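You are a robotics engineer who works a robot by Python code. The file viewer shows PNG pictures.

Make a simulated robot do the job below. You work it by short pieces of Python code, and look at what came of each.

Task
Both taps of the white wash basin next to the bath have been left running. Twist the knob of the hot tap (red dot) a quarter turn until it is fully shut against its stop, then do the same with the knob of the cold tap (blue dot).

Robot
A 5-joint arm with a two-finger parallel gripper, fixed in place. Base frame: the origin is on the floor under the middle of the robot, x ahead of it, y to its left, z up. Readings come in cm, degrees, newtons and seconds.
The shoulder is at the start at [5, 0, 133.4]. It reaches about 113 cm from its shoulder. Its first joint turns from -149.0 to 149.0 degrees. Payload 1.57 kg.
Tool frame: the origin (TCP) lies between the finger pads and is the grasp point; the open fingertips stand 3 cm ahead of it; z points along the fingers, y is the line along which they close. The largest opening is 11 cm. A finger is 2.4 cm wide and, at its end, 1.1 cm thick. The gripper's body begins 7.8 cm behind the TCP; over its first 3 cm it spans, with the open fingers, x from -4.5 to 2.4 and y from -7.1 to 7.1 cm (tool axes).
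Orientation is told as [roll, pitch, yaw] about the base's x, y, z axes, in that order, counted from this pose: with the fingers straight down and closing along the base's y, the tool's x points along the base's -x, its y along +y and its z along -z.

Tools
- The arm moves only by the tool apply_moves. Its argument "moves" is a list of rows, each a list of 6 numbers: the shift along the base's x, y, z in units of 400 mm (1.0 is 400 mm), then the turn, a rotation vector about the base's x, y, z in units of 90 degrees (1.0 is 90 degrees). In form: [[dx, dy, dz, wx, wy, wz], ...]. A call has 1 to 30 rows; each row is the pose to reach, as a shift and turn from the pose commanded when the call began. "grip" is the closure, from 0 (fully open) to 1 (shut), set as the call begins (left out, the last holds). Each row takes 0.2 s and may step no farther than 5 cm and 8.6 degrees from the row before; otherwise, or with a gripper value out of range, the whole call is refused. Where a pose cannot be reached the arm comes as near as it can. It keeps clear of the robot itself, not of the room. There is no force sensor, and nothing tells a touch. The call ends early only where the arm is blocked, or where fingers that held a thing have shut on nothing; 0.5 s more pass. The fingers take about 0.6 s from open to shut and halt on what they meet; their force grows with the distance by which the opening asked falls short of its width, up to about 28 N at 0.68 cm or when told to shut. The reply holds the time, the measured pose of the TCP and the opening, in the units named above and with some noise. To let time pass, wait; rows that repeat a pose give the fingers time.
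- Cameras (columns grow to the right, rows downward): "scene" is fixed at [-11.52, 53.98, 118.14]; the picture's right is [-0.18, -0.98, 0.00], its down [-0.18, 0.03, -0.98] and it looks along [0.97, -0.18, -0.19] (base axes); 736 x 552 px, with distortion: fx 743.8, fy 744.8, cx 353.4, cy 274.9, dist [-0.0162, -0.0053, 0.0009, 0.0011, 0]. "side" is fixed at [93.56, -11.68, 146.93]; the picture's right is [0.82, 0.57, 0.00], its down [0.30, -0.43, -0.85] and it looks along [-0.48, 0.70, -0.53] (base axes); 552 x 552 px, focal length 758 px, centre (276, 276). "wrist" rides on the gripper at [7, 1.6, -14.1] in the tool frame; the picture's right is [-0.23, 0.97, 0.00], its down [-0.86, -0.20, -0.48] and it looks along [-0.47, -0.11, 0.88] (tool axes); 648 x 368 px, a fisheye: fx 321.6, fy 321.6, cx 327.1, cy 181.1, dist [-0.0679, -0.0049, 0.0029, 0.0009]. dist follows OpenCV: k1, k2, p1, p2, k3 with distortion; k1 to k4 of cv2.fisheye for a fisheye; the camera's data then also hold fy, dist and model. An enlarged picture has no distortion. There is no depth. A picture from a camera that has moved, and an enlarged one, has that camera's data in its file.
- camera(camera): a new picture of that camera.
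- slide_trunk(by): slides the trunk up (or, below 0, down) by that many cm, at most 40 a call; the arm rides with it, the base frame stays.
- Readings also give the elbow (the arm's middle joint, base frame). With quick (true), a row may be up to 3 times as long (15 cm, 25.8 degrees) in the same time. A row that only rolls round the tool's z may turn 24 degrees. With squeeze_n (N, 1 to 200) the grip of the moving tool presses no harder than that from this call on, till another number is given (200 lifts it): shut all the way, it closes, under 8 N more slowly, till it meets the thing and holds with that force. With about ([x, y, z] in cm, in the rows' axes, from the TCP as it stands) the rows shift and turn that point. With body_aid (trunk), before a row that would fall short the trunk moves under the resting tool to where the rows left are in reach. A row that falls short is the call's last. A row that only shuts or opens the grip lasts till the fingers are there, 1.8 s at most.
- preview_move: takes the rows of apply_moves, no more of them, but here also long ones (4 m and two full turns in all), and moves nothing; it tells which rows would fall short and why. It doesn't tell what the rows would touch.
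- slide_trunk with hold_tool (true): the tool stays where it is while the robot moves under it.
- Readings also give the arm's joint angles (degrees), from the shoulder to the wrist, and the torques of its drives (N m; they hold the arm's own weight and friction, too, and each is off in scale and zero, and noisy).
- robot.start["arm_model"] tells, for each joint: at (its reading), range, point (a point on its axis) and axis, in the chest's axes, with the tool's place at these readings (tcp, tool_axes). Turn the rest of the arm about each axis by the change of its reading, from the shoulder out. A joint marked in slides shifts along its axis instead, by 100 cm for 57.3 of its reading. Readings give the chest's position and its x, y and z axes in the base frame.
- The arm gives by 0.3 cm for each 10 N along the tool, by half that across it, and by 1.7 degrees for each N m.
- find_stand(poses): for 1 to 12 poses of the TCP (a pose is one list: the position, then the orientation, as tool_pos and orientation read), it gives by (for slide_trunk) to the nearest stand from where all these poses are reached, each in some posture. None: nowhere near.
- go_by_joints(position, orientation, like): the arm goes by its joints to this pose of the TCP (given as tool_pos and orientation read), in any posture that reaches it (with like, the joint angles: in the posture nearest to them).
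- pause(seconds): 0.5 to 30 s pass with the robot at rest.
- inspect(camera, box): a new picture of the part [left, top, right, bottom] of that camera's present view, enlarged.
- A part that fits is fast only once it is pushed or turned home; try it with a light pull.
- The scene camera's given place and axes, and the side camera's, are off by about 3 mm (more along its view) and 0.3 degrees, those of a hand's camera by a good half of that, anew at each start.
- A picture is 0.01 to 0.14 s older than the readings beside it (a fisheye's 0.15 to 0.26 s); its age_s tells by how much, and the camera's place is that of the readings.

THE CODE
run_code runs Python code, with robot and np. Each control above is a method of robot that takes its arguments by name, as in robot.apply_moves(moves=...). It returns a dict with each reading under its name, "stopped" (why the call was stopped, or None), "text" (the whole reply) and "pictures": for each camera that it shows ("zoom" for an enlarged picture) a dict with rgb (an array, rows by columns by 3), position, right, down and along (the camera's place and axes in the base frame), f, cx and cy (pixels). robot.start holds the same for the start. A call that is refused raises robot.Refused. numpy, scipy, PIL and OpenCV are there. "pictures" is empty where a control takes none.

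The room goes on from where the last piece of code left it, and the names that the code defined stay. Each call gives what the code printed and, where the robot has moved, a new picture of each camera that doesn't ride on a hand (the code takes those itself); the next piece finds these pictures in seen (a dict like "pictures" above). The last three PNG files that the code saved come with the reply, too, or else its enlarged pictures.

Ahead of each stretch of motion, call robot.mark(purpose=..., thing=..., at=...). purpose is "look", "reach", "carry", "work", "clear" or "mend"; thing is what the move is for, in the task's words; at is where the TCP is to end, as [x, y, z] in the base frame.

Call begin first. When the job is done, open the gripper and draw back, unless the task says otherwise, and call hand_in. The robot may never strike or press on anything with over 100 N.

Request:
begin()

```text
The code runs in /workdir/runs/start0.
clock: 0.0
tool_pos: [66.46, 14.58, 109.5]
orientation: [0.0, -0.1, 0.0]
opening: 11.02
joint angles: [-13.4, 0.0, 0.0, 6.4, -0.1, -89.9, 13.4]
joint torques: [0.12, 0.01, 0.1, -0.1, 0.01, 0.0, 0.02]
elbow: [56.78, 12.19, 133.13]
trunk travel left (down, up): [-82.9, 14.1]
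chest position: [0.0, -0.05, 133.44]
chest axes: [[1.0, 0.0002, -0.0001], [-0.0002, 1.0, 0.0], [0.0001, 0.0, 1.0]]
at 0 s; pictures: scene, side
```

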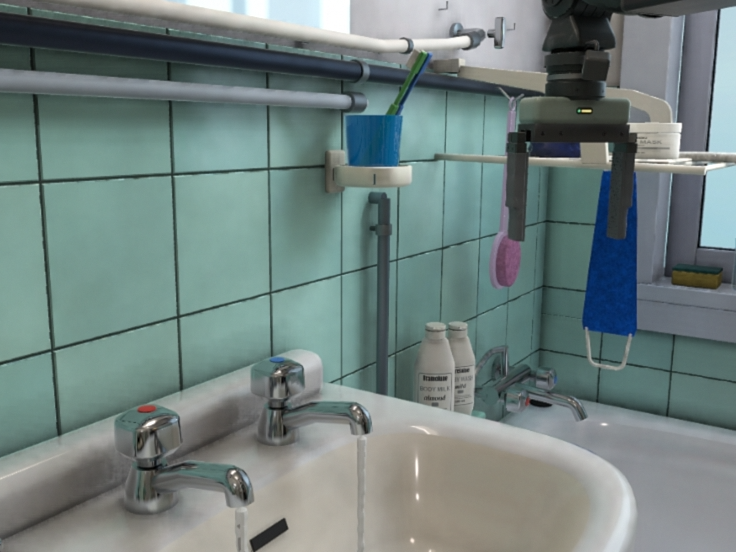

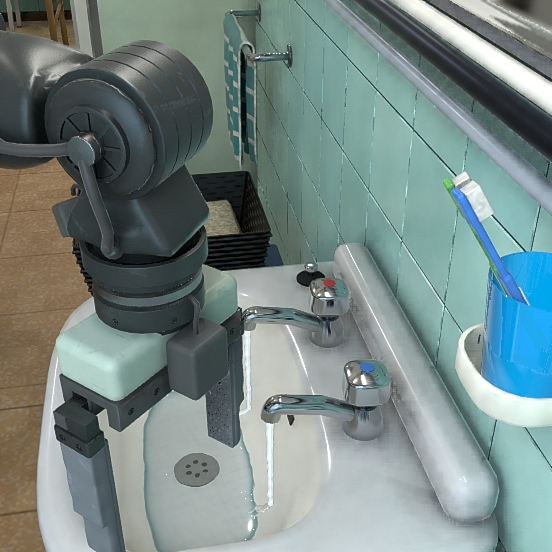

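```python
print(robot.start.keys())
print(robot.start['arm_model'])
from PIL import Image
def sv(r,n,k='zoom'):
    Image.fromarray(r['pictures'][k]['rgb']).save(n)
z1=robot.inspect(camera='scene',box=[90,380,270,540]); sv(z1,'z1.png')
z2=robot.inspect(camera='scene',box=[230,330,390,470]); sv(z2,'z2.png')
z3=robot.inspect(camera='side',box=[230,250,430,450]); sv(z3,'z3.png')
for z in (z1,z2,z3): print({k:(v if k!='rgb' else v.shape) for k,v in z['pictures']['zoom'].items()})
print({c:{k:(v if k!='rgb' else v.shape) for k,v in p.items()} for c,p in robot.start['pictures'].items()})
```

```text
dict_keys(['stopped', 'text', 'clock', 'tool_pos', 'orientation', 'opening', 'joint angles', 'joint torques', 'elbow', 'trunk travel left (down, up)', 'chest position', 'chest axes', 'pictures', 'arm_model'])
{'at': [-13.36, 0.01, 0.0, 6.37, -0.05, -89.9, 13.39], 'range': [[-147.0, 147.0], [0.0, 0.0], [0.0, 0.0], [0.0, 22.0], [-164.0, 164.0], [-115.0, 115.0], [-172.0, 172.0]], 'point': [[4.99, 0.0, -10.98], [4.99, 0.0, 0.02], [43.91, 9.24, 0.02], [56.68, 12.27, 0.02], [56.68, 12.27, 0.02], [66.41, 14.59, 0.02], [66.42, 14.58, -6.48]], 'axis': [[0.0001, 0.0, -1.0], [0.0, 0.0, 0.0], [0.0, 0.0, 0.0], [0.9729, 0.2311, 0.0001], [0.9729, 0.2311, 0.0001], [0.2311, -0.9729, 0.0009], [0.0019, -0.0005, -1.0]], 'slides': [False, False, False, True, False, False, False], 'tcp': [66.45, 14.57, -23.78], 'tool_axes': [[-1.0, 0.0004, -0.0019], [0.0004, 1.0, -0.0005], [0.0019, -0.0005, -1.0]]}
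{'position': array([-11.52,  53.98, 118.14]), 'right': array([-0.1822, -0.9833,  0.    ]), 'down': array([-0.1824,  0.0338, -0.9826]), 'along': array([ 0.9662, -0.179 , -0.1856]), 'f': 2546.7, 'cx': 964.1, 'cy': -359.6, 'age_s': 0.027, 'rgb': (550, 736, 3)}
{'position': array([-11.52,  53.98, 118.14]), 'right': array([-0.1822, -0.9833,  0.    ]), 'down': array([-0.1824,  0.0338, -0.9826]), 'along': array([ 0.9662, -0.179 , -0.1856]), 'f': 2921.7, 'cx': 538.9, 'cy': -216.1, 'age_s': 0.02, 'rgb': (550, 736, 3)}
{'position': array([ 93.56, -11.68, 146.93]), 'right': array([0.8222, 0.5692, 0.    ]), 'down': array([ 0.3   , -0.4334, -0.8498]), 'along': array([-0.4837,  0.6987, -0.5271]), 'f': 2092.9, 'cx': 127.0, 'cy': 71.8, 'age_s': 0.038, 'rgb': (552, 552, 3)}
{'scene': {'position': array([-11.52,  53.98, 118.14]), 'right': array([-0.1822, -0.9833,  0.    ]), 'down': array([-0.1824,  0.0338, -0.9826]), 'along': array([ 0.9662, -0.179 , -0.1856]), 'f': 743.8, 'cx': 353.4, 'cy': 274.9, 'fy': 744.8, 'dist': array([-0.0162, -0.0053,  0.0009,  0.0011,  0.    ]), 'model': 'radial', 'age_s': 0.024, 'rgb': (552, 736, 3)}, 'wrist': {'position': array([ 59.5 ,  16.18, 123.55]), 'right': array([2.262e-01, 9.741e-01, 4.000e-04]), 'down': array([ 0.8542, -0.1985,  0.4806]), 'along': array([ 0.4682, -0.1084, -0.877 ]), 'f': 321.6, 'cx': 327.1, 'cy': 181.1, 'fy': 321.6, 'dist': array([-0.0679, -0.0049,  0.0029,  0.0009]), 'model': 'fisheye', 'age_s': 0.232, 'rgb': (368, 648, 3)}, 'side': {'position': array([ 93.56, -11.68, 146.93]), 'right': array([0.8222, 0.5692, 0.    ]), 'down': array([ 0.3   , -0.4334, -0.8498]), 'along': array([-0.4837,  0.6987, -0.5271]), 'f': 758.3, 'cx': 276.0, 'cy': 276.0, 'age_s': 0.025, 'rgb': (552, 552, 3)}}
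at 6 s; pictures: z1.png, z2.png, z3.png
```

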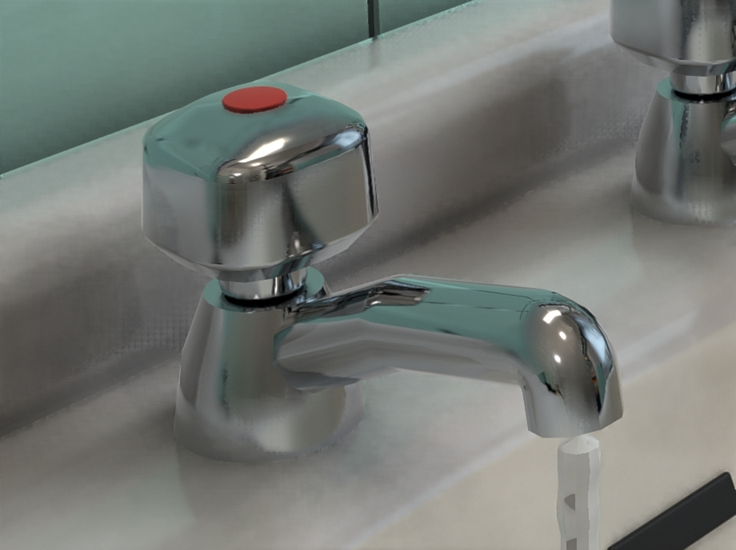

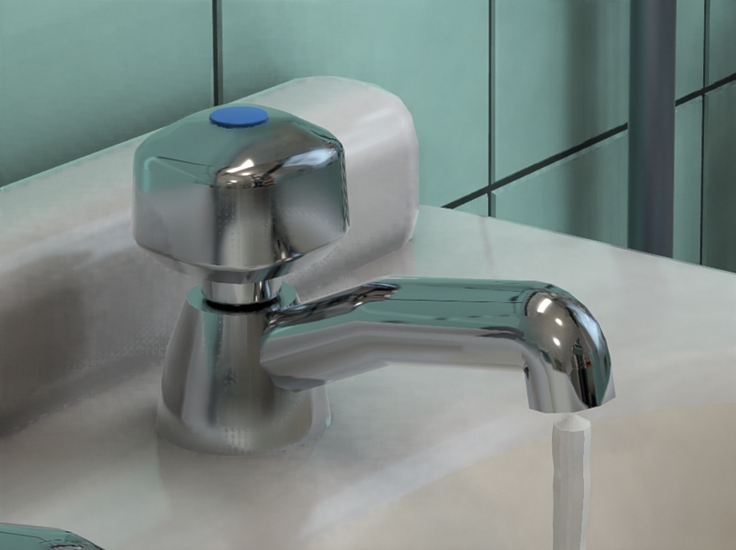

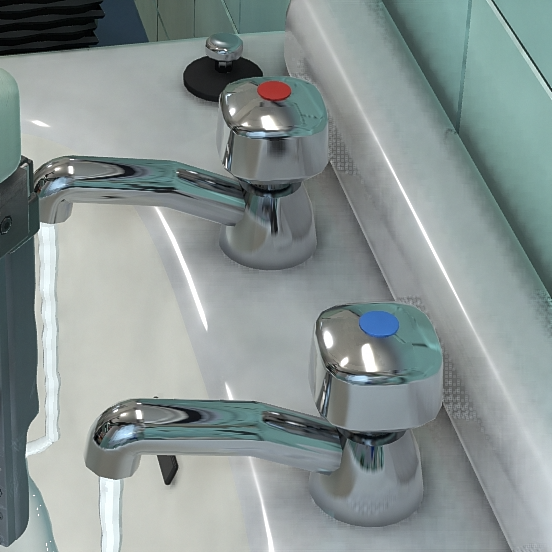

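```python
import cv2
def ray(p,u,v):
    if p.get('model')=='fisheye':
        K=np.array([[p['f'],0,p['cx']],[0,p['fy'],p['cy']],[0,0,1]])
        x,y=cv2.fisheye.undistortPoints(np.array([[[u,v]]],float),K,np.array(p['dist'],float))[0,0]
    elif p.get('model')=='radial':
        K=np.array([[p['f'],0,p['cx']],[0,p['fy'],p['cy']],[0,0,1]])
        x,y=cv2.undistortPoints(np.array([[[u,v]]],float),K,np.array(p['dist'],float))[0,0]
    else:
        x,y=(u-p['cx'])/p['f'],(v-p['cy'])/p['f']
    d=x*np.array(p['right'])+y*np.array(p['down'])+np.array(p['along'])
    return np.array(p['position'],float),d/np.linalg.norm(d)
def tri(*rs):
    A=np.zeros((3,3));b=np.zeros(3)
    for o,d in rs:
        M=np.eye(3)-np.outer(d,d);A+=M;b+=M@o
    X=np.linalg.solve(A,b)
    return X,[np.linalg.norm(np.cross(X-o,d)) for o,d in rs]
def onz(p,u,v,z):
    o,d=ray(p,u,v);return o+d*(z-o[2])/d[2]
def proj(p,X):
    X=np.atleast_2d(np.array(X,float))-p['position']
    c=np.stack([X@p['right'],X@p['down'],X@p['along']],1)
    if p.get('model')=='fisheye':
        K=np.array([[p['f'],0,p['cx']],[0,p['fy'],p['cy']],[0,0,1]])
        return cv2.fisheye.projectPoints(c[None],np.zeros(3),np.zeros(3),K,np.array(p['dist'],float))[0][0]
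    if p.get('model')=='radial':
        K=np.array([[p['f'],0,p['cx']],[0,p['fy'],p['cy']],[0,0,1]])
        return cv2.projectPoints(c,np.zeros(3),np.zeros(3),K,np.array(p['dist'],float))[0][:,0]
    return np.stack([p['cx']+p['f']*c[:,0]/c[:,2],p['cy']+p['f']*c[:,1]/c[:,2]],1)
def blob(p,col,near=None):
    a=p['rgb'].astype(int);r,g,b=a[...,0],a[...,1],a[...,2]
    m=((r>g+50)&(r>b+50)) if col=='r' else ((b>r+55)&(b>g+28))
    n,l,st,ce=cv2.connectedComponentsWithStats(m.astype(np.uint8))
    idx=[i for i in range(1,n) if st[i,4]>15]
    i=max(idx,key=lambda i:st[i,4]) if near is None else min(idx,key=lambda i:np.hypot(*(ce[i]-near)))
    return ce[i],st[i]
P1,P2,P3=[z['pictures']['zoom'] for z in (z1,z2,z3)]
print(blob(P1,'r'),blob(P3,'r'),blob(P2,'b'),blob(P3,'b',(380,322)))
H,e=tri(ray(P1,*blob(P1,'r')[0]),ray(P3,*blob(P3,'r')[0]));print(H,e)
C,e=tri(ray(P2,*blob(P2,'b')[0]),ray(P3,*blob(P3,'b',(380,322))[0]));print(C,e)
z4=robot.inspect(camera='side',box=[282,260,374,352]); sv(z4,'z4.png')
z5=robot.inspect(camera='side',box=[320,350,412,442]); sv(z5,'z5.png')
w=robot.camera(camera='wrist'); sv(w,'w.png','wrist')
```

```text
(array([254.70491803,  98.22691976]), array([ 223,   87,   64,   23, 1159], dtype=int32)) (array([273.62378168,  90.39766082]), array([257,  81,  34,  20, 513], dtype=int32)) (array([239.32912844, 115.53555046]), array([210, 107,  59,  18, 872], dtype=int32)) (array([378.69700461, 323.69239631]), array([359, 311,  40,  27, 868], dtype=int32))
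[52.08312262 60.42235531 94.6220998 ] [np.float64(0.1328686577340377), np.float64(0.13286865773407805)]
[64.54247467 48.00463446 94.58712239] [np.float64(0.15231457754149655), np.float64(0.1523145775415002)]
at 11 s; pictures: z4.png, z5.png, w.png
```

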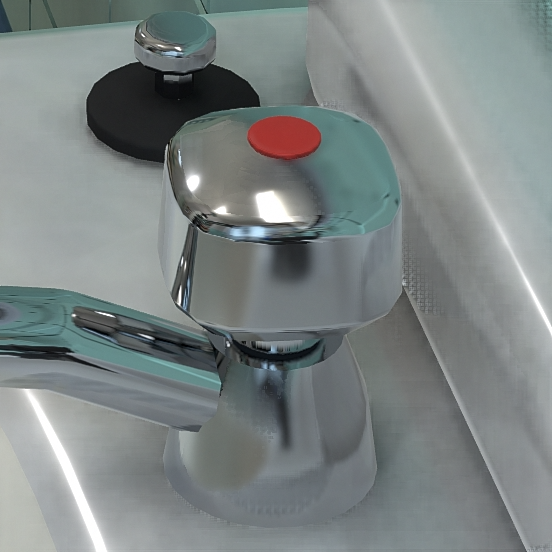

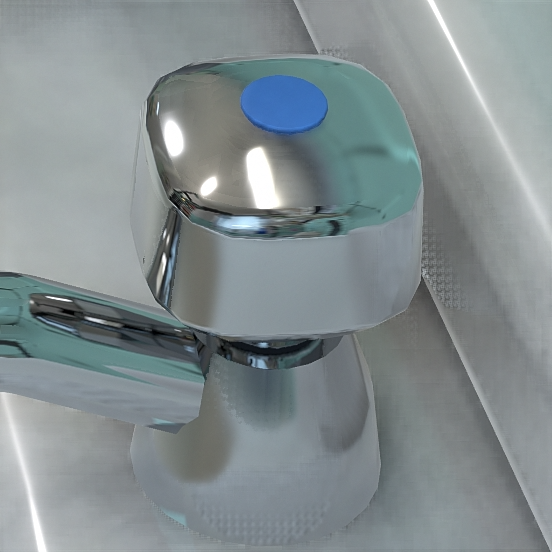

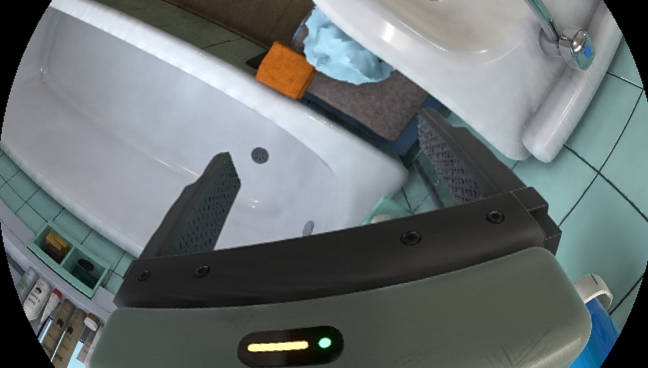

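```python
S=robot.camera(camera='scene')['pictures']['scene']; D=robot.camera(camera='side')['pictures']['side']; W=w['pictures']['wrist']
t=(C-H);t[2]=0;t/=np.linalg.norm(t); n=np.array([-t[1],t[0],0]); print(t,n)
M=(H+C)/2
def wallview(p,dist,srange=(-45,55),zr=(85,145),res=8):
    s=np.arange(srange[0],srange[1],1/res);z=np.arange(zr[1],zr[0],-1/res)
    ss,zz=np.meshgrid(s,z)
    X=M[None]+ss.reshape(-1,1)*t+dist*n;X[:,2]=zz.ravel()
    uv=proj(p,X).astype(np.float32).reshape(len(z),len(s),2)
    return cv2.remap(p['rgb'],uv[...,0],uv[...,1],cv2.INTER_LINEAR)
from scipy import ndimage as ni
for d in np.arange(5,14,0.5):
    a=wallview(S,d,(-15,25),(97,112)).mean(2);b=wallview(D,d,(-15,25),(97,112)).mean(2)
    m=ni.binary_erosion((a>0)&(b>0),iterations=12)
    a=ni.gaussian_filter(a,1.5)-ni.gaussian_filter(a,5);b=ni.gaussian_filter(b,1.5)-ni.gaussian_filter(b,5)
    print(d,np.corrcoef(a[m],b[m])[0,1].round(3))
Image.fromarray(np.vstack([wallview(S,9),wallview(D,9)])).save('wall.png')
Image.fromarray(S['rgb']).resize((1472,1104),Image.LANCZOS).save('S.png')
Image.fromarray(D['rgb']).resize((1104,1104),Image.LANCZOS).save('D.png')
```

```text
[ 0.70828912 -0.70592247  0.        ] [0.70592247 0.70828912 0.        ]
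5.0 -0.041
5.5 0.069
6.0 -0.037
6.5 0.015
7.0 -0.051
7.5 0.036
8.0 -0.07
8.5 0.007
9.0 0.026
9.5 -0.115
10.0 0.127
10.5 -0.015
11.0 0.008
11.5 0.023
12.0 0.01
12.5 0.003
13.0 -0.025
13.5 0.028
at 16 s; pictures: wall.png, S.png, D.png
```

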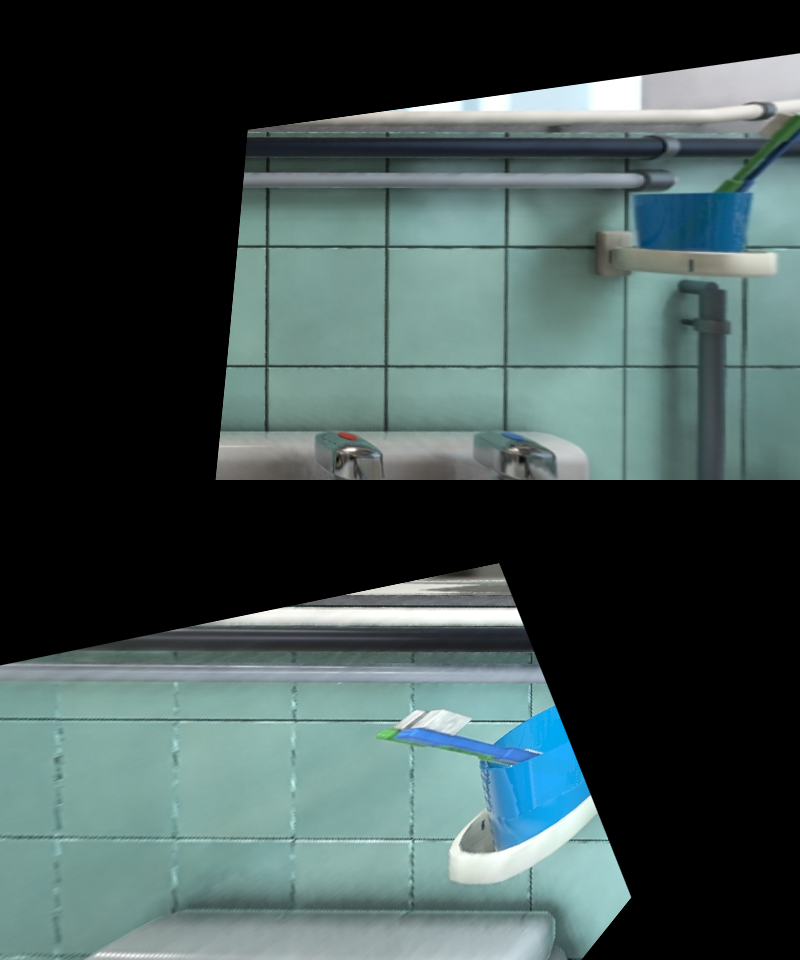

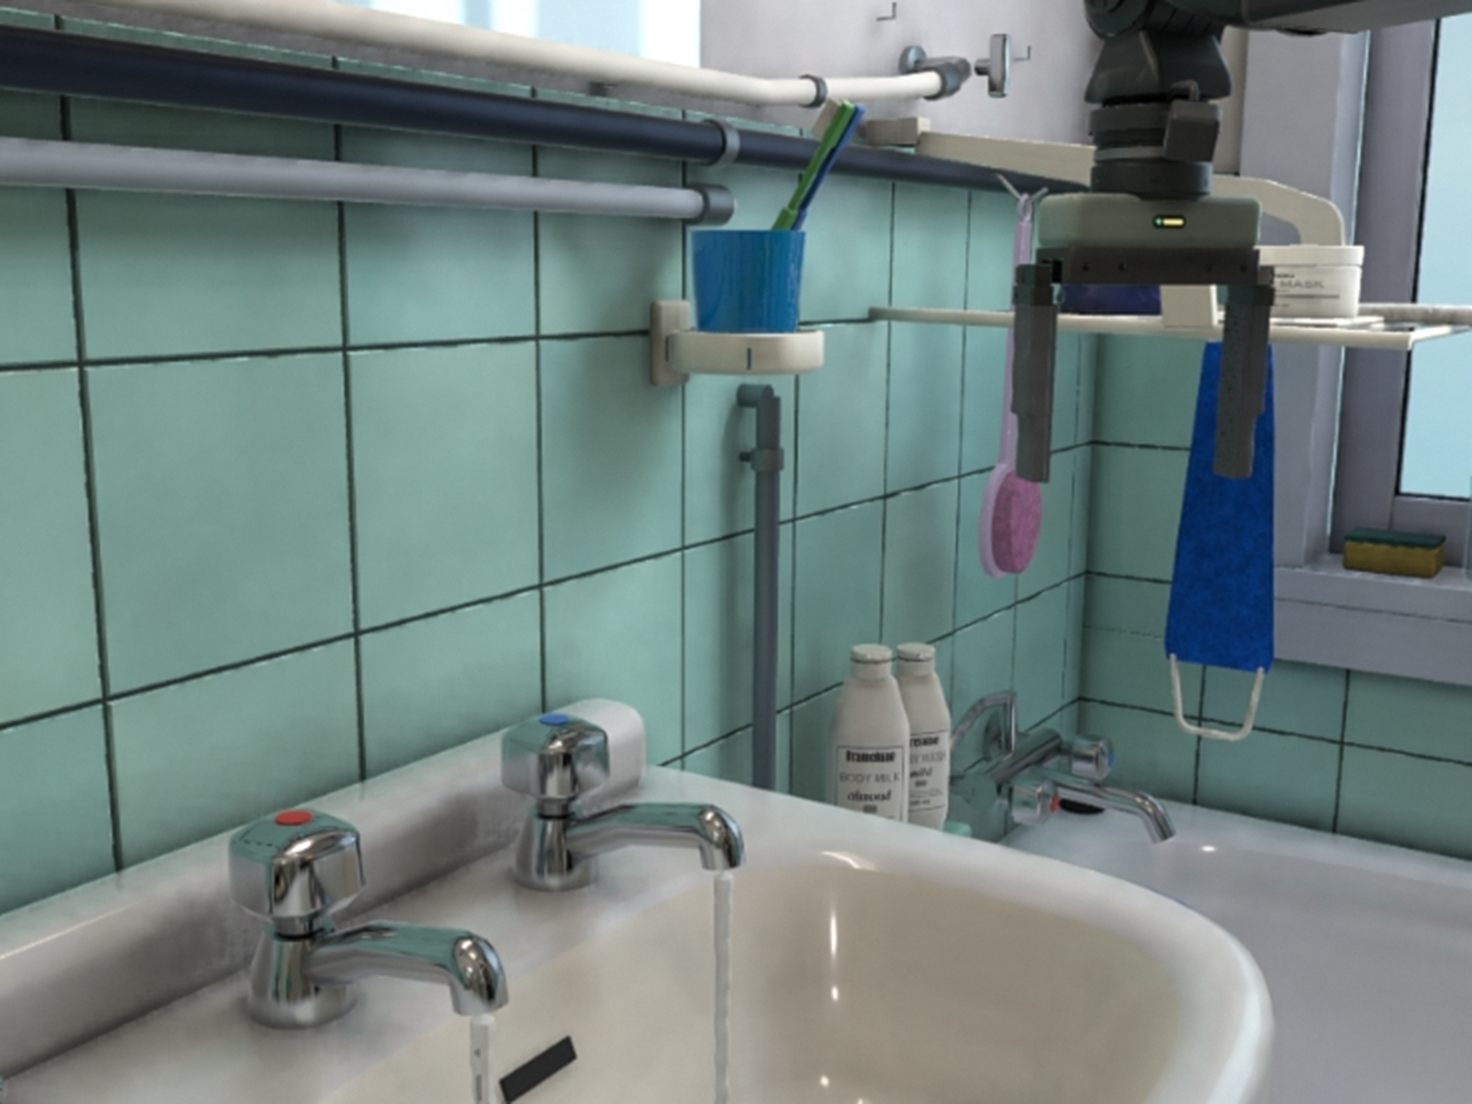

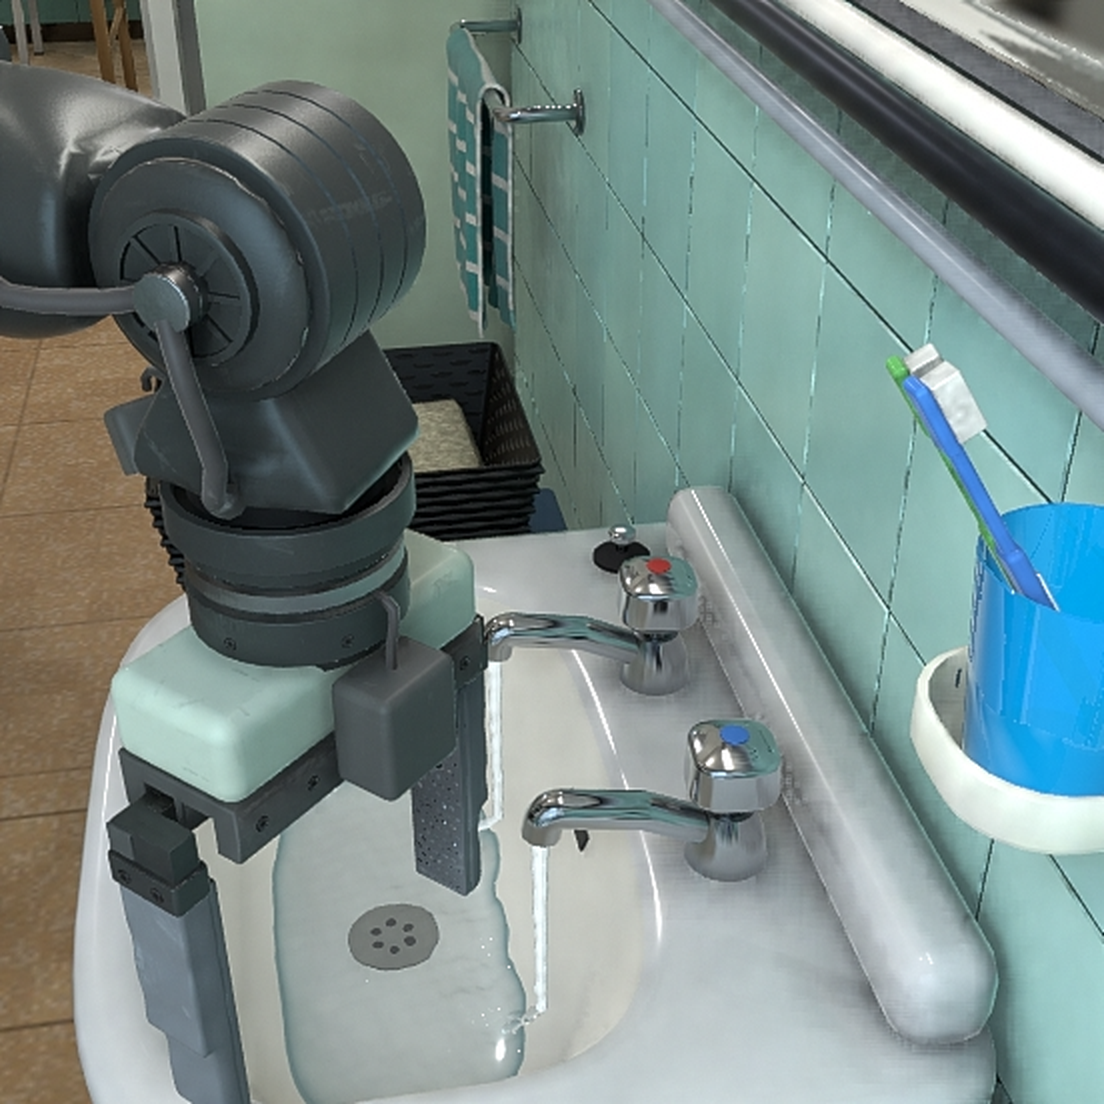

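```python
P4,P5=z4['pictures']['zoom'],z5['pictures']['zoom']
def topview(p,c,z,half=4,res=50):
    s=np.arange(-half,half,1/res);ss,dd=np.meshgrid(s,-s)
    X=c[None]+ss.reshape(-1,1)*t+dd.reshape(-1,1)*n;X[:,2]=z
    uv=proj(p,X).astype(np.float32).reshape(len(s),len(s),2)
    im=cv2.remap(p['rgb'],uv[...,0],uv[...,1],cv2.INTER_CUBIC).copy()
    for i in range(-half+1,half):
        for j in range(-half+1,half):
            cv2.circle(im,(int((i+half)*res),int((j+half)*res)),2 if (i or j) else 3,(255,255,0),-1)
    return im
im=np.vstack([np.hstack([topview(P4,H,93.2),topview(P4,H,90.9),topview(P1,H,90.9)]),np.hstack([topview(P5,C,93.2),topview(P5,C,90.9),topview(P2,C,90.9)])])
Image.fromarray(im).save('tv.png')
# heights
def ond(p,u,v,c,nn):
    o,d=ray(p,u,v);return o+d*((c-o)@nn)/(d@nn)
for name,uv in dict(spout_top=(400,277),spout_top2=(540,288),tip=(575,432)).items():
    X=ond(P1,*uv,H,t);print(name,X,(X-H)@n)
print(robot.preview_move(moves=[[(52-66.46)/40,(60.4-14.58)/40,0,0,0,0.5]])['text'])
print(robot.preview_move(moves=[[(52-66.46)/40,(60.4-14.58)/40,-15/40,0,0,0.5]])['text'])
print(robot.preview_move(moves=[[0,0,-k/40,0,0,0] for k in (1,2,3,4,5,6,8,10,12)])['text'])
print(robot.find_stand(poses=[[52.08,60.42,94.2,0,0,45],[52.08,60.42,94.2,0,0,-45],[64.5,48,94.2,0,0,45],[64.5,48,99,0,0,45]])['text'])
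```

```text
spout_top [48.60906666 56.93665236 91.15777759] -4.9212996116589895
spout_top2 [45.26578218 53.5821593  92.11464089] -9.657350161419906
tip [44.5732495  52.88730486 88.75562588] -10.638382372259736
every row is in reach
would fall short: row 1 (row 1: the arm can't take that pose from this posture; short by 49.9 cm and 45.0 degrees; the last pose is in reach with the trunk moved by -15.0 cm; with body_aid the robot looks for a place from which the rows are in reach)
would fall short: row 1, 2, 3, 4, 5, 6, 7, 8, 9 (row 1: the arm can't take that pose from this posture; short by 1.0 cm and 0.0 degrees; no clear posture reaches the last pose from here; with body_aid the robot looks for a place from which the rows are in reach)
by: None
at 21 s; pictures: scene, side, tv.png
```

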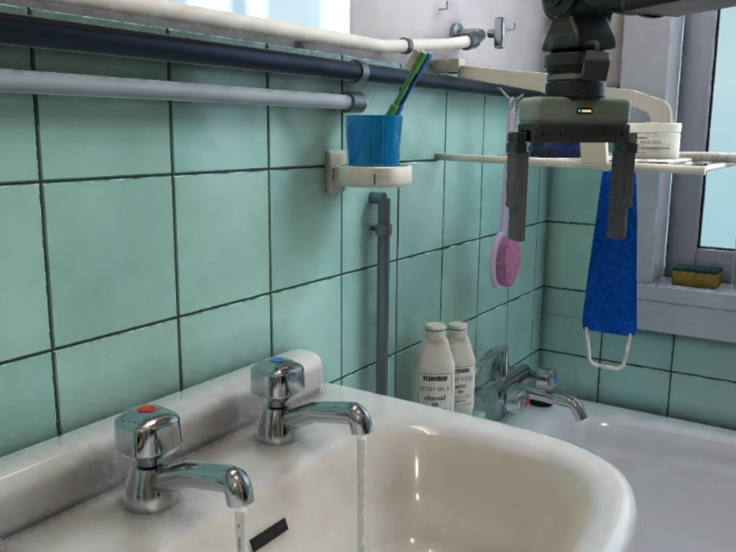

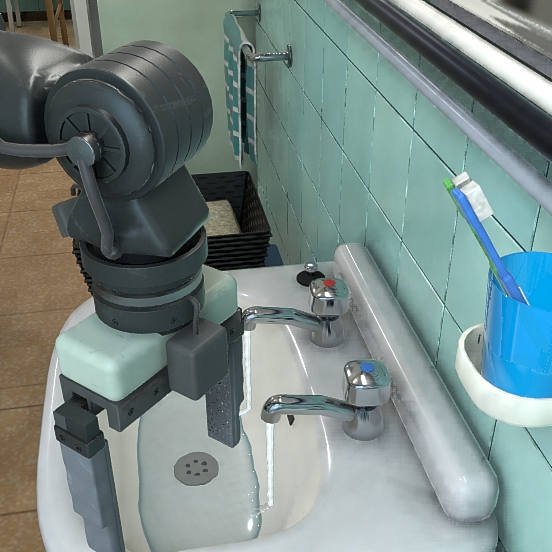

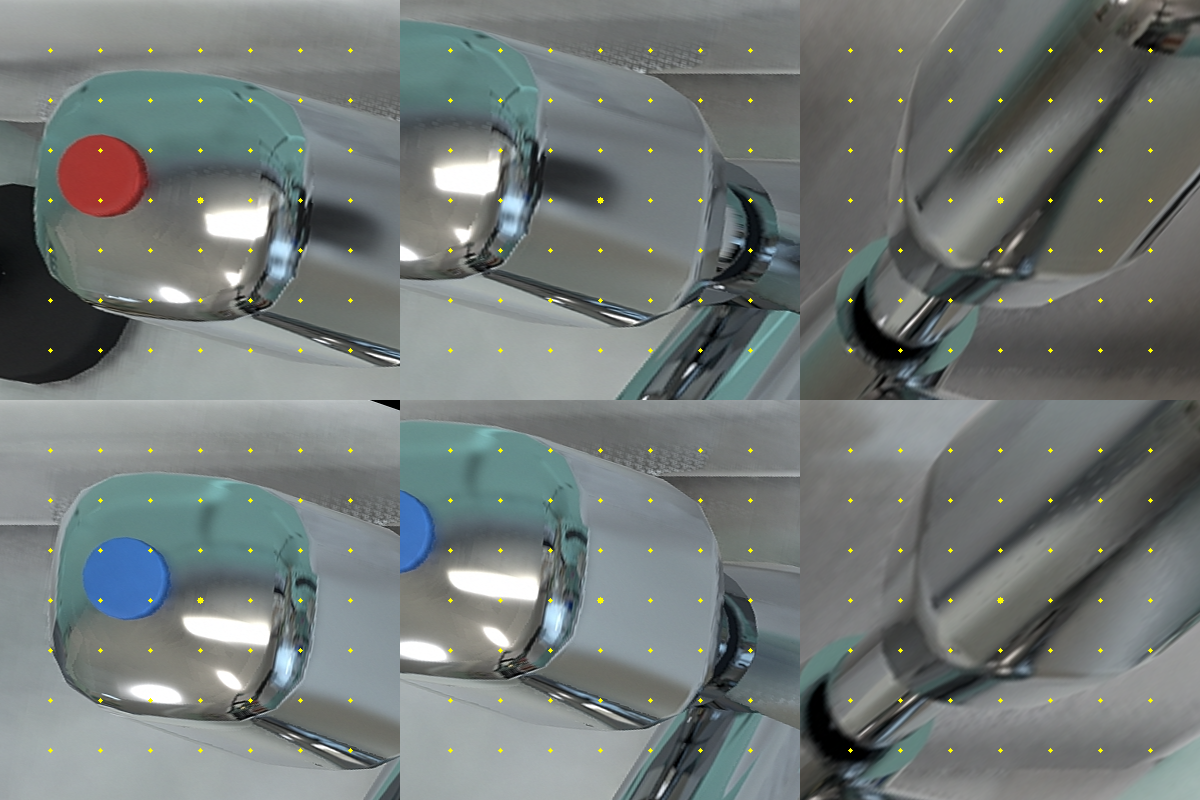

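```python
from scipy.optimize import least_squares
for nm,K,a,b in (('hot',H,ray(P1,575,428),ray(P3,50,216)),('cold',C,ray(P2,572,404),ray(P3,111,466))):
    X,e=tri(a,b);print(nm,'outlet',X,e,(X-K)@t,(X-K)@n)
E={'hot':(H,[(P4,'r',0,[(166,165),(175,197),(196,229),(233,240),(280,244),(325,238),(366,234),(391,222),(401,200)]),
 (P4,'r',1,[(159,255),(172,298),(194,322),(232,333),(290,333),(350,328),(388,314),(403,290)]),
 (P1,'r',1,[(142,232),(160,248),(190,263),(218,269),(262,268),(300,257),(345,238),(368,226),(379,212)])]),
 'cold':(C,[(P5,'b',0,[(143,110),(146,150),(165,200),(190,224),(232,238),(290,238),(345,236),(385,225),(412,207),(422,185)]),
 (P5,'b',1,[(132,225),(142,270),(160,308),(195,329),(245,338),(305,337),(365,330),(405,312),(421,285)]),
 (P2,'b',1,[(134,240),(150,250),(180,263),(215,270),(250,270),(290,260),(325,245),(349,229)])])}
for nm,(K,L) in E.items():
    cs=[onz(p,*blob(p,c)[0],94.6) for p,c,_,_ in L]
    def res(q):
        th,pw=q[:2];out=[]
        for (p,c,k,pts),c0 in zip(L,cs):
            a,z=q[2+2*k:4+2*k]
            for uv in pts:
                X=onz(p,*uv,z)-c0
                x=X[0]*np.cos(th)+X[1]*np.sin(th);y=-X[0]*np.sin(th)+X[1]*np.cos(th)
                out.append((abs(x)**pw+abs(y)**pw)**(1/pw)-a)
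        return out
    r=least_squares(res,[0.7,3.5,2.3,93.3,2.4,91]);print(nm,np.degrees(r.x[0]),r.x[1:],np.std(r.fun))
print(robot.preview_move(moves=[[(H[0]-66.46)/40,(H[1]-14.58)/40,0,0,0,40/90],[(H[0]-66.46)/40,(H[1]-14.58)/40,0,0,0,-60/90],[(C[0]-66.46)/40,(C[1]-14.58)/40,0,0,0,40/90],[(C[0]-66.46)/40,(C[1]-14.58)/40,0,0,0,-60/90]])['text'])
```

```text
hot outlet [44.56417744 52.80125394 88.78114676] [np.float64(0.10926696439674893), np.float64(0.10926696439675693)] 0.05431963436325638 -10.70573548304692
cold outlet [56.94537983 40.29631145 88.8720252 ] [np.float64(0.16952555049422532), np.float64(0.16952555049420492)] 0.06053880290892108 -10.82268121578162
hot 41.78598705747693 [ 3.24773433  2.43413165 93.52404215  2.57255452 91.25746659] 0.03370042031581136
cold 39.825403145515224 [ 3.19152095  2.44424066 93.51698212  2.55750197 91.25187117] 0.04693650217066945
every row is in reach
at 26 s; pictures: scene, side
```

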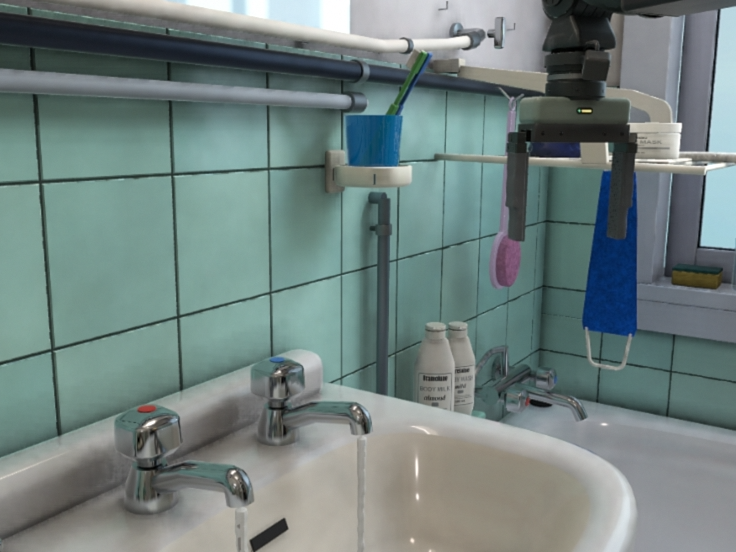

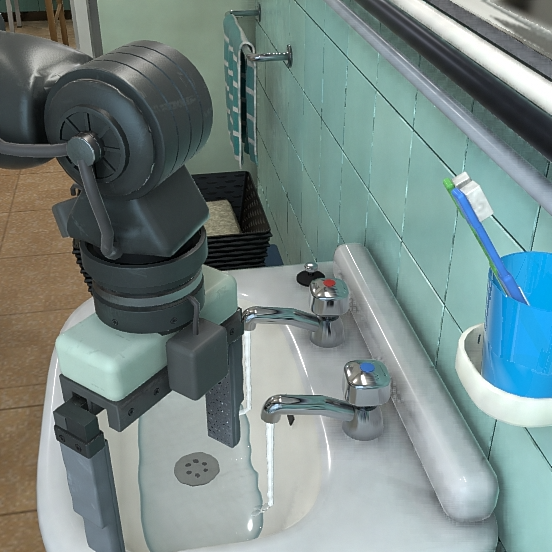

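```python
cmd=dict(p=np.array([66.46,14.58]),yaw=0.0)
def show(r):
    print({k:r[k] for k in ('stopped','clock','tool_pos','orientation','opening','joint angles','joint torques')})
def go(xy=None,yaw=None,N=10,ease=True,**kw):
    xy=cmd['p'] if xy is None else np.array(xy[:2],float); yaw=cmd['yaw'] if yaw is None else yaw
    d=xy-cmd['p'];a=yaw-cmd['yaw'];u=np.arange(1,N+1)/N
    s=u*u*(3-2*u) if ease else u
    r=robot.apply_moves(moves=[[float(d[0]*k/40),float(d[1]*k/40),0,0,0,float(a*k/90)] for k in s],**kw)
    cmd['p']=xy;cmd['yaw']=yaw;show(r);return r
robot.mark(purpose='reach',thing='knob of the hot tap (red dot)',at=[float(H[0]),float(H[1]),94.6])
r=robot.slide_trunk(by=-10.6);show(r)
assert r['stopped'] is None and abs(r['tool_pos'][2]-98.9)<0.4
r=go(H,41.8,N=17,grip=0.33)
print(r['pictures'].keys())
w1=robot.camera(camera='wrist');W1=w1['pictures']['wrist']
Image.fromarray(W1['rgb']).resize((1296,736),Image.LANCZOS).save('w1.png')
print(proj(W1,H),blob(W1,'r'),onz(W1,*blob(W1,'r')[0],94.6))
u,v=proj(W1,H)[0]
zw=robot.inspect(camera='wrist',box=[int(u-110),int(v-62),int(u+110),int(v+62)]);sv(zw,'zw.png')
```

```text
{'stopped': None, 'clock': 27.9, 'tool_pos': [66.45, 14.52, 99.04], 'orientation': [0.0, -0.1, 0.0], 'opening': 11.02, 'joint angles': [-13.4, 0.0, 0.0, 6.4, -0.1, -89.9, 13.4], 'joint torques': [-0.15, 0.01, 0.1, 0.17, 0.02, 0.01, 0.02]}
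{'stopped': None, 'clock': 31.9, 'tool_pos': [51.98, 60.44, 98.97], 'orientation': [-0.2, -0.1, 41.5], 'opening': 7.41, 'joint angles': [-52.2, 0.0, 0.0, 14.1, -0.2, -89.9, 10.7], 'joint torques': [0.22, 0.04, 0.09, 0.1, 0.07, 0.06, 0.03]}
dict_keys([])
[[324.1410896 142.5877424]] (array([316.38344227, 138.7254902 ]), array([304, 128,  25,  23, 459], dtype=int32)) [52.08844417 59.88664916 94.6       ]
at 33 s; pictures: scene, side, w1.png, zw.png
```

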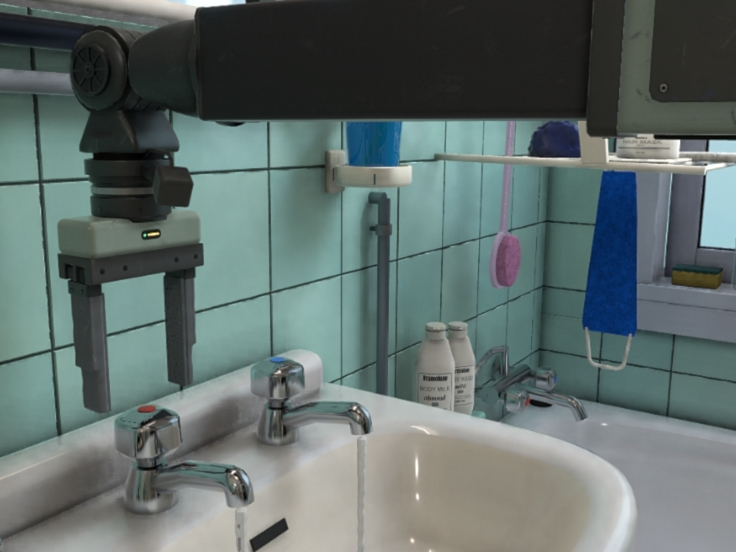

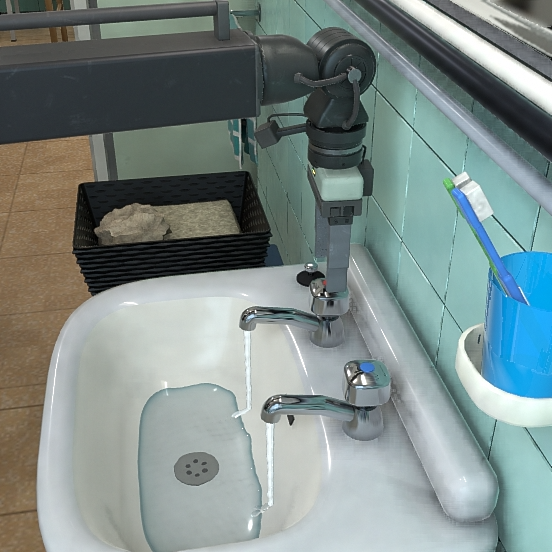

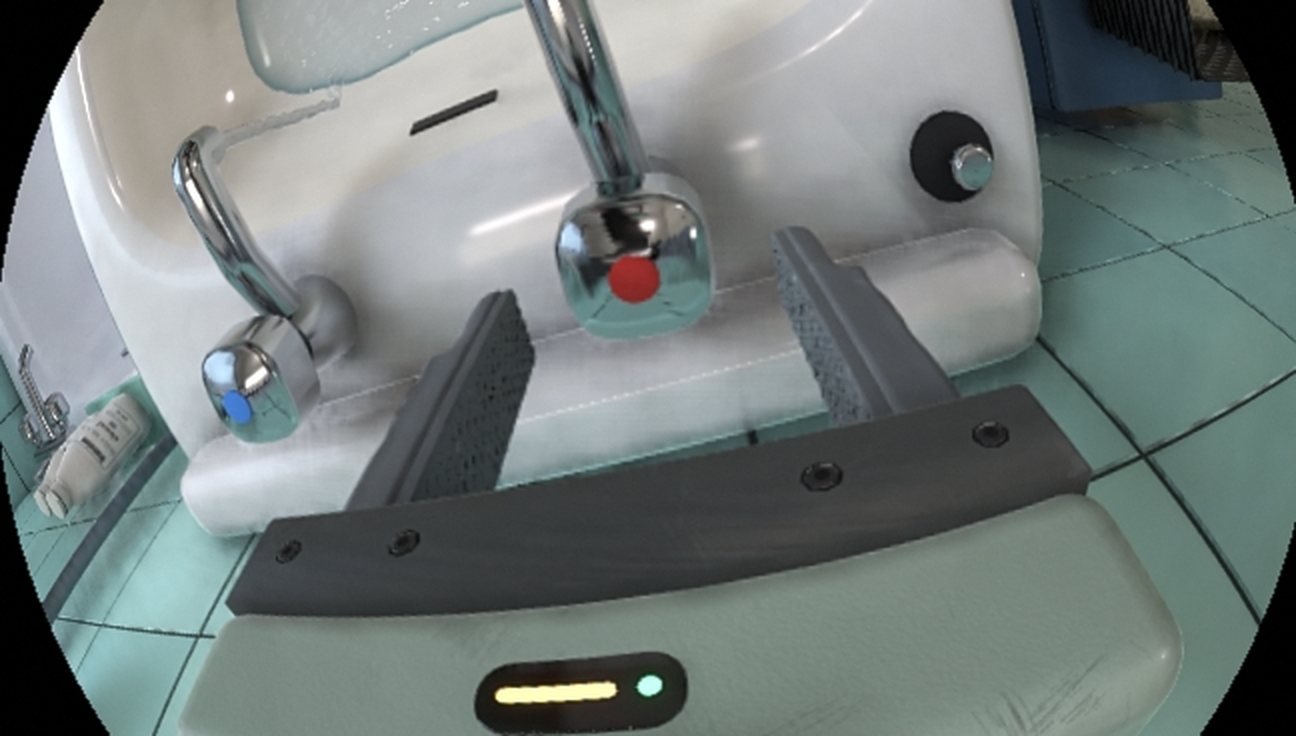

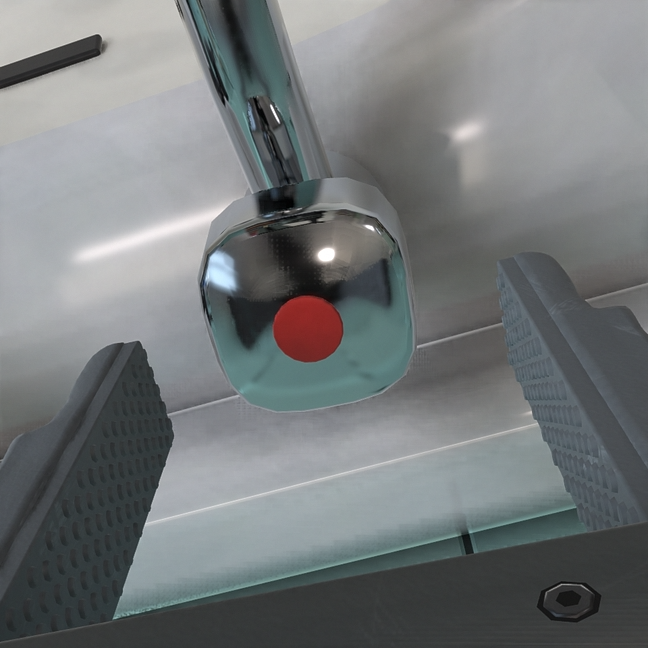

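```python
from scipy.spatial.transform import Rotation as Ro
def toolR(o): return Ro.from_euler('xyz',o,degrees=True).as_matrix()@np.diag([-1,1,-1])
def tips(r):
    R=toolR(r['orientation']);p=np.array(r['tool_pos']);h=r['opening']/2
    return np.array([p+R@np.array([x,s*y,3.0]) for s in (-1,1) for y in (h,h+1.1) for x in (-1.2,1.2)])
def ov(r,name,extra=(),sc=1.5):
    p=r['pictures']['zoom'];im=cv2.resize(p['rgb'],None,fx=sc,fy=sc,interpolation=cv2.INTER_CUBIC)
    im=(255*(im/255.)**0.75).astype(np.uint8)
    for uv in proj(p,tips(r)): cv2.circle(im,tuple(int(round((x+.5)*sc-.5)) for x in uv),2,(255,255,0),-1)
    for X in extra: cv2.circle(im,tuple(int(round((x+.5)*sc-.5)) for x in proj(p,X)[0]),2,(0,255,0),-1)
    Image.fromarray(im).save(name)
za=robot.inspect(camera='scene',box=[65,350,215,470]);zb=robot.inspect(camera='side',box=[282,240,374,332])
ov(za,'a.png',[H]);ov(zb,'b.png',[H]);ov(zw,'c.png',[H])
ZW=zw['pictures']['zoom']
print(za['tool_pos'],zb['tool_pos'],zw['tool_pos'],w1['tool_pos'],zw['orientation'])
print(onz(ZW,*blob(ZW,'r')[0],94.6))
print('cold by two wrist views',blob(W,'b',(587,50)),blob(W1,'b',(118,203)))
print(tri(ray(W,*blob(W,'b',(587,50))[0]),ray(W1,*blob(W1,'b',(118,203))[0])), onz(W1,*blob(W1,'b',(118,203))[0],94.6))
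print(tri(ray(ZW,*blob(ZW,'r')[0]),ray(P1,*blob(P1,'r')[0]),ray(P4,*blob(P4,'r')[0])))
```

```text
Traceback (most recent call last):
  File "code7", line 13, in <module>
    ov(za,'a.png',[H]);ov(zb,'b.png',[H]);ov(zw,'c.png',[H])
    ~~^^^^^^^^^^^^^^^^
  File "code7", line 9, in ov
    for uv in proj(p,tips(r)): cv2.circle(im,tuple(int(round((x+.5)*sc-.5)) for x in uv),2,(255,255,0),-1)
                     ~~~~^^^
  File "code7", line 4, in tips
    R=toolR(r['orientation']);p=np.array(r['tool_pos']);h=r['opening']/2
            ~^^^^^^^^^^^^^^^
KeyError: 'orientation'
at 38 s; pictures: 022_zoom.png, 023_zoom.png
```

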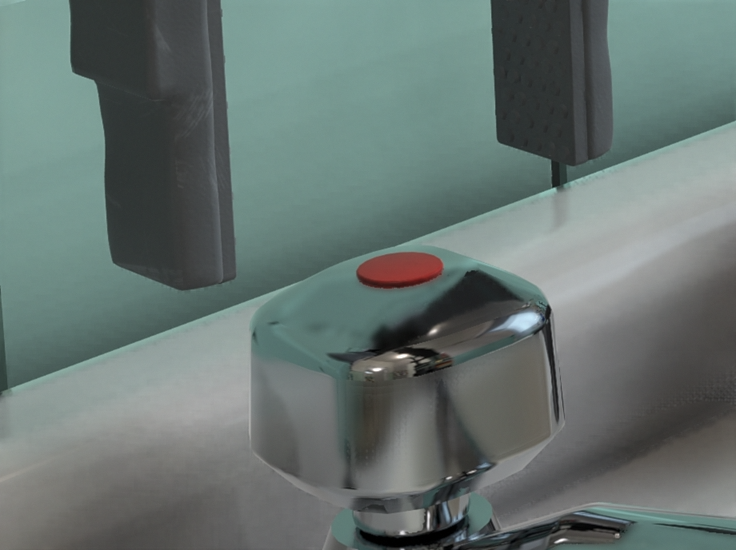

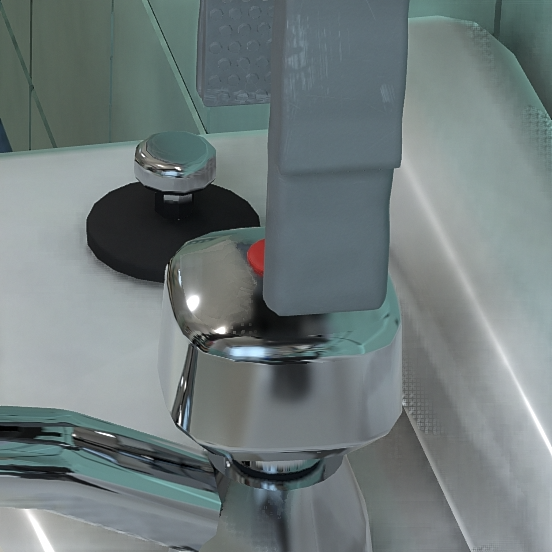

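```python
def ov(z,r,name,extra=(),sc=1.5):
    p=z['pictures']['zoom'];im=cv2.resize(p['rgb'],None,fx=sc,fy=sc,interpolation=cv2.INTER_CUBIC)
    im=(255*(im/255.)**0.75).astype(np.uint8)
    for uv in proj(p,tips(r)): cv2.circle(im,tuple(int(round((x+.5)*sc-.5)) for x in uv),2,(255,255,0),-1)
    for X in extra: cv2.circle(im,tuple(int(round((x+.5)*sc-.5)) for x in proj(p,X)[0]),2,(0,255,0),-1)
    Image.fromarray(im).save(name);print(name,proj(p,tips(r)).round(0).tolist())
ov(za,r,'a.png',[H]);ov(zb,r,'b.png',[H]);ov(zw,r,'c.png',[H])
ZW=zw['pictures']['zoom']
print(onz(ZW,*blob(ZW,'r')[0],94.6))
print('cold by two wrist views',blob(W,'b',(587,50)),blob(W1,'b',(118,203)))
print(tri(ray(W,*blob(W,'b',(587,50))[0]),ray(W1,*blob(W1,'b',(118,203))[0])), onz(W1,*blob(W1,'b',(118,203))[0],94.6))
print(tri(ray(ZW,*blob(ZW,'r')[0]),ray(P1,*blob(P1,'r')[0]),ray(P4,*blob(P4,'r')[0])))
```

```text
a.png [[517.0, 144.0], [595.0, 169.0], [561.0, 130.0], [639.0, 154.0], [191.0, 249.0], [269.0, 279.0], [138.0, 266.0], [216.0, 297.0]]
b.png [[374.0, 285.0], [260.0, 293.0], [384.0, 314.0], [269.0, 321.0], [309.0, 106.0], [202.0, 113.0], [300.0, 82.0], [193.0, 88.0]]
c.png [[180.0, 440.0], [145.0, 343.0], [134.0, 450.0], [96.0, 354.0], [508.0, 371.0], [493.0, 265.0], [560.0, 360.0], [547.0, 253.0]]
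[52.10754087 59.9451827  94.6       ]
cold by two wrist views (array([587.04225352,  50.87323944]), array([584,  45,   7,  13,  71], dtype=int32)) (array([118.0212766 , 202.84574468]), array([111, 194,  15,  18, 188], dtype=int32))
(array([64.5540345 , 47.43874775, 94.57392972]), [np.float64(0.00596568651771622), np.float64(0.005965686517712306)]) [64.53485689 47.453068   94.6       ]
(array([52.12956909, 60.22420059, 94.63613774]), [np.float64(0.28187378578885586), np.float64(0.29644006542372536), np.float64(0.03458663975188248)])
at 38 s; pictures: a.png, b.png, c.png
```

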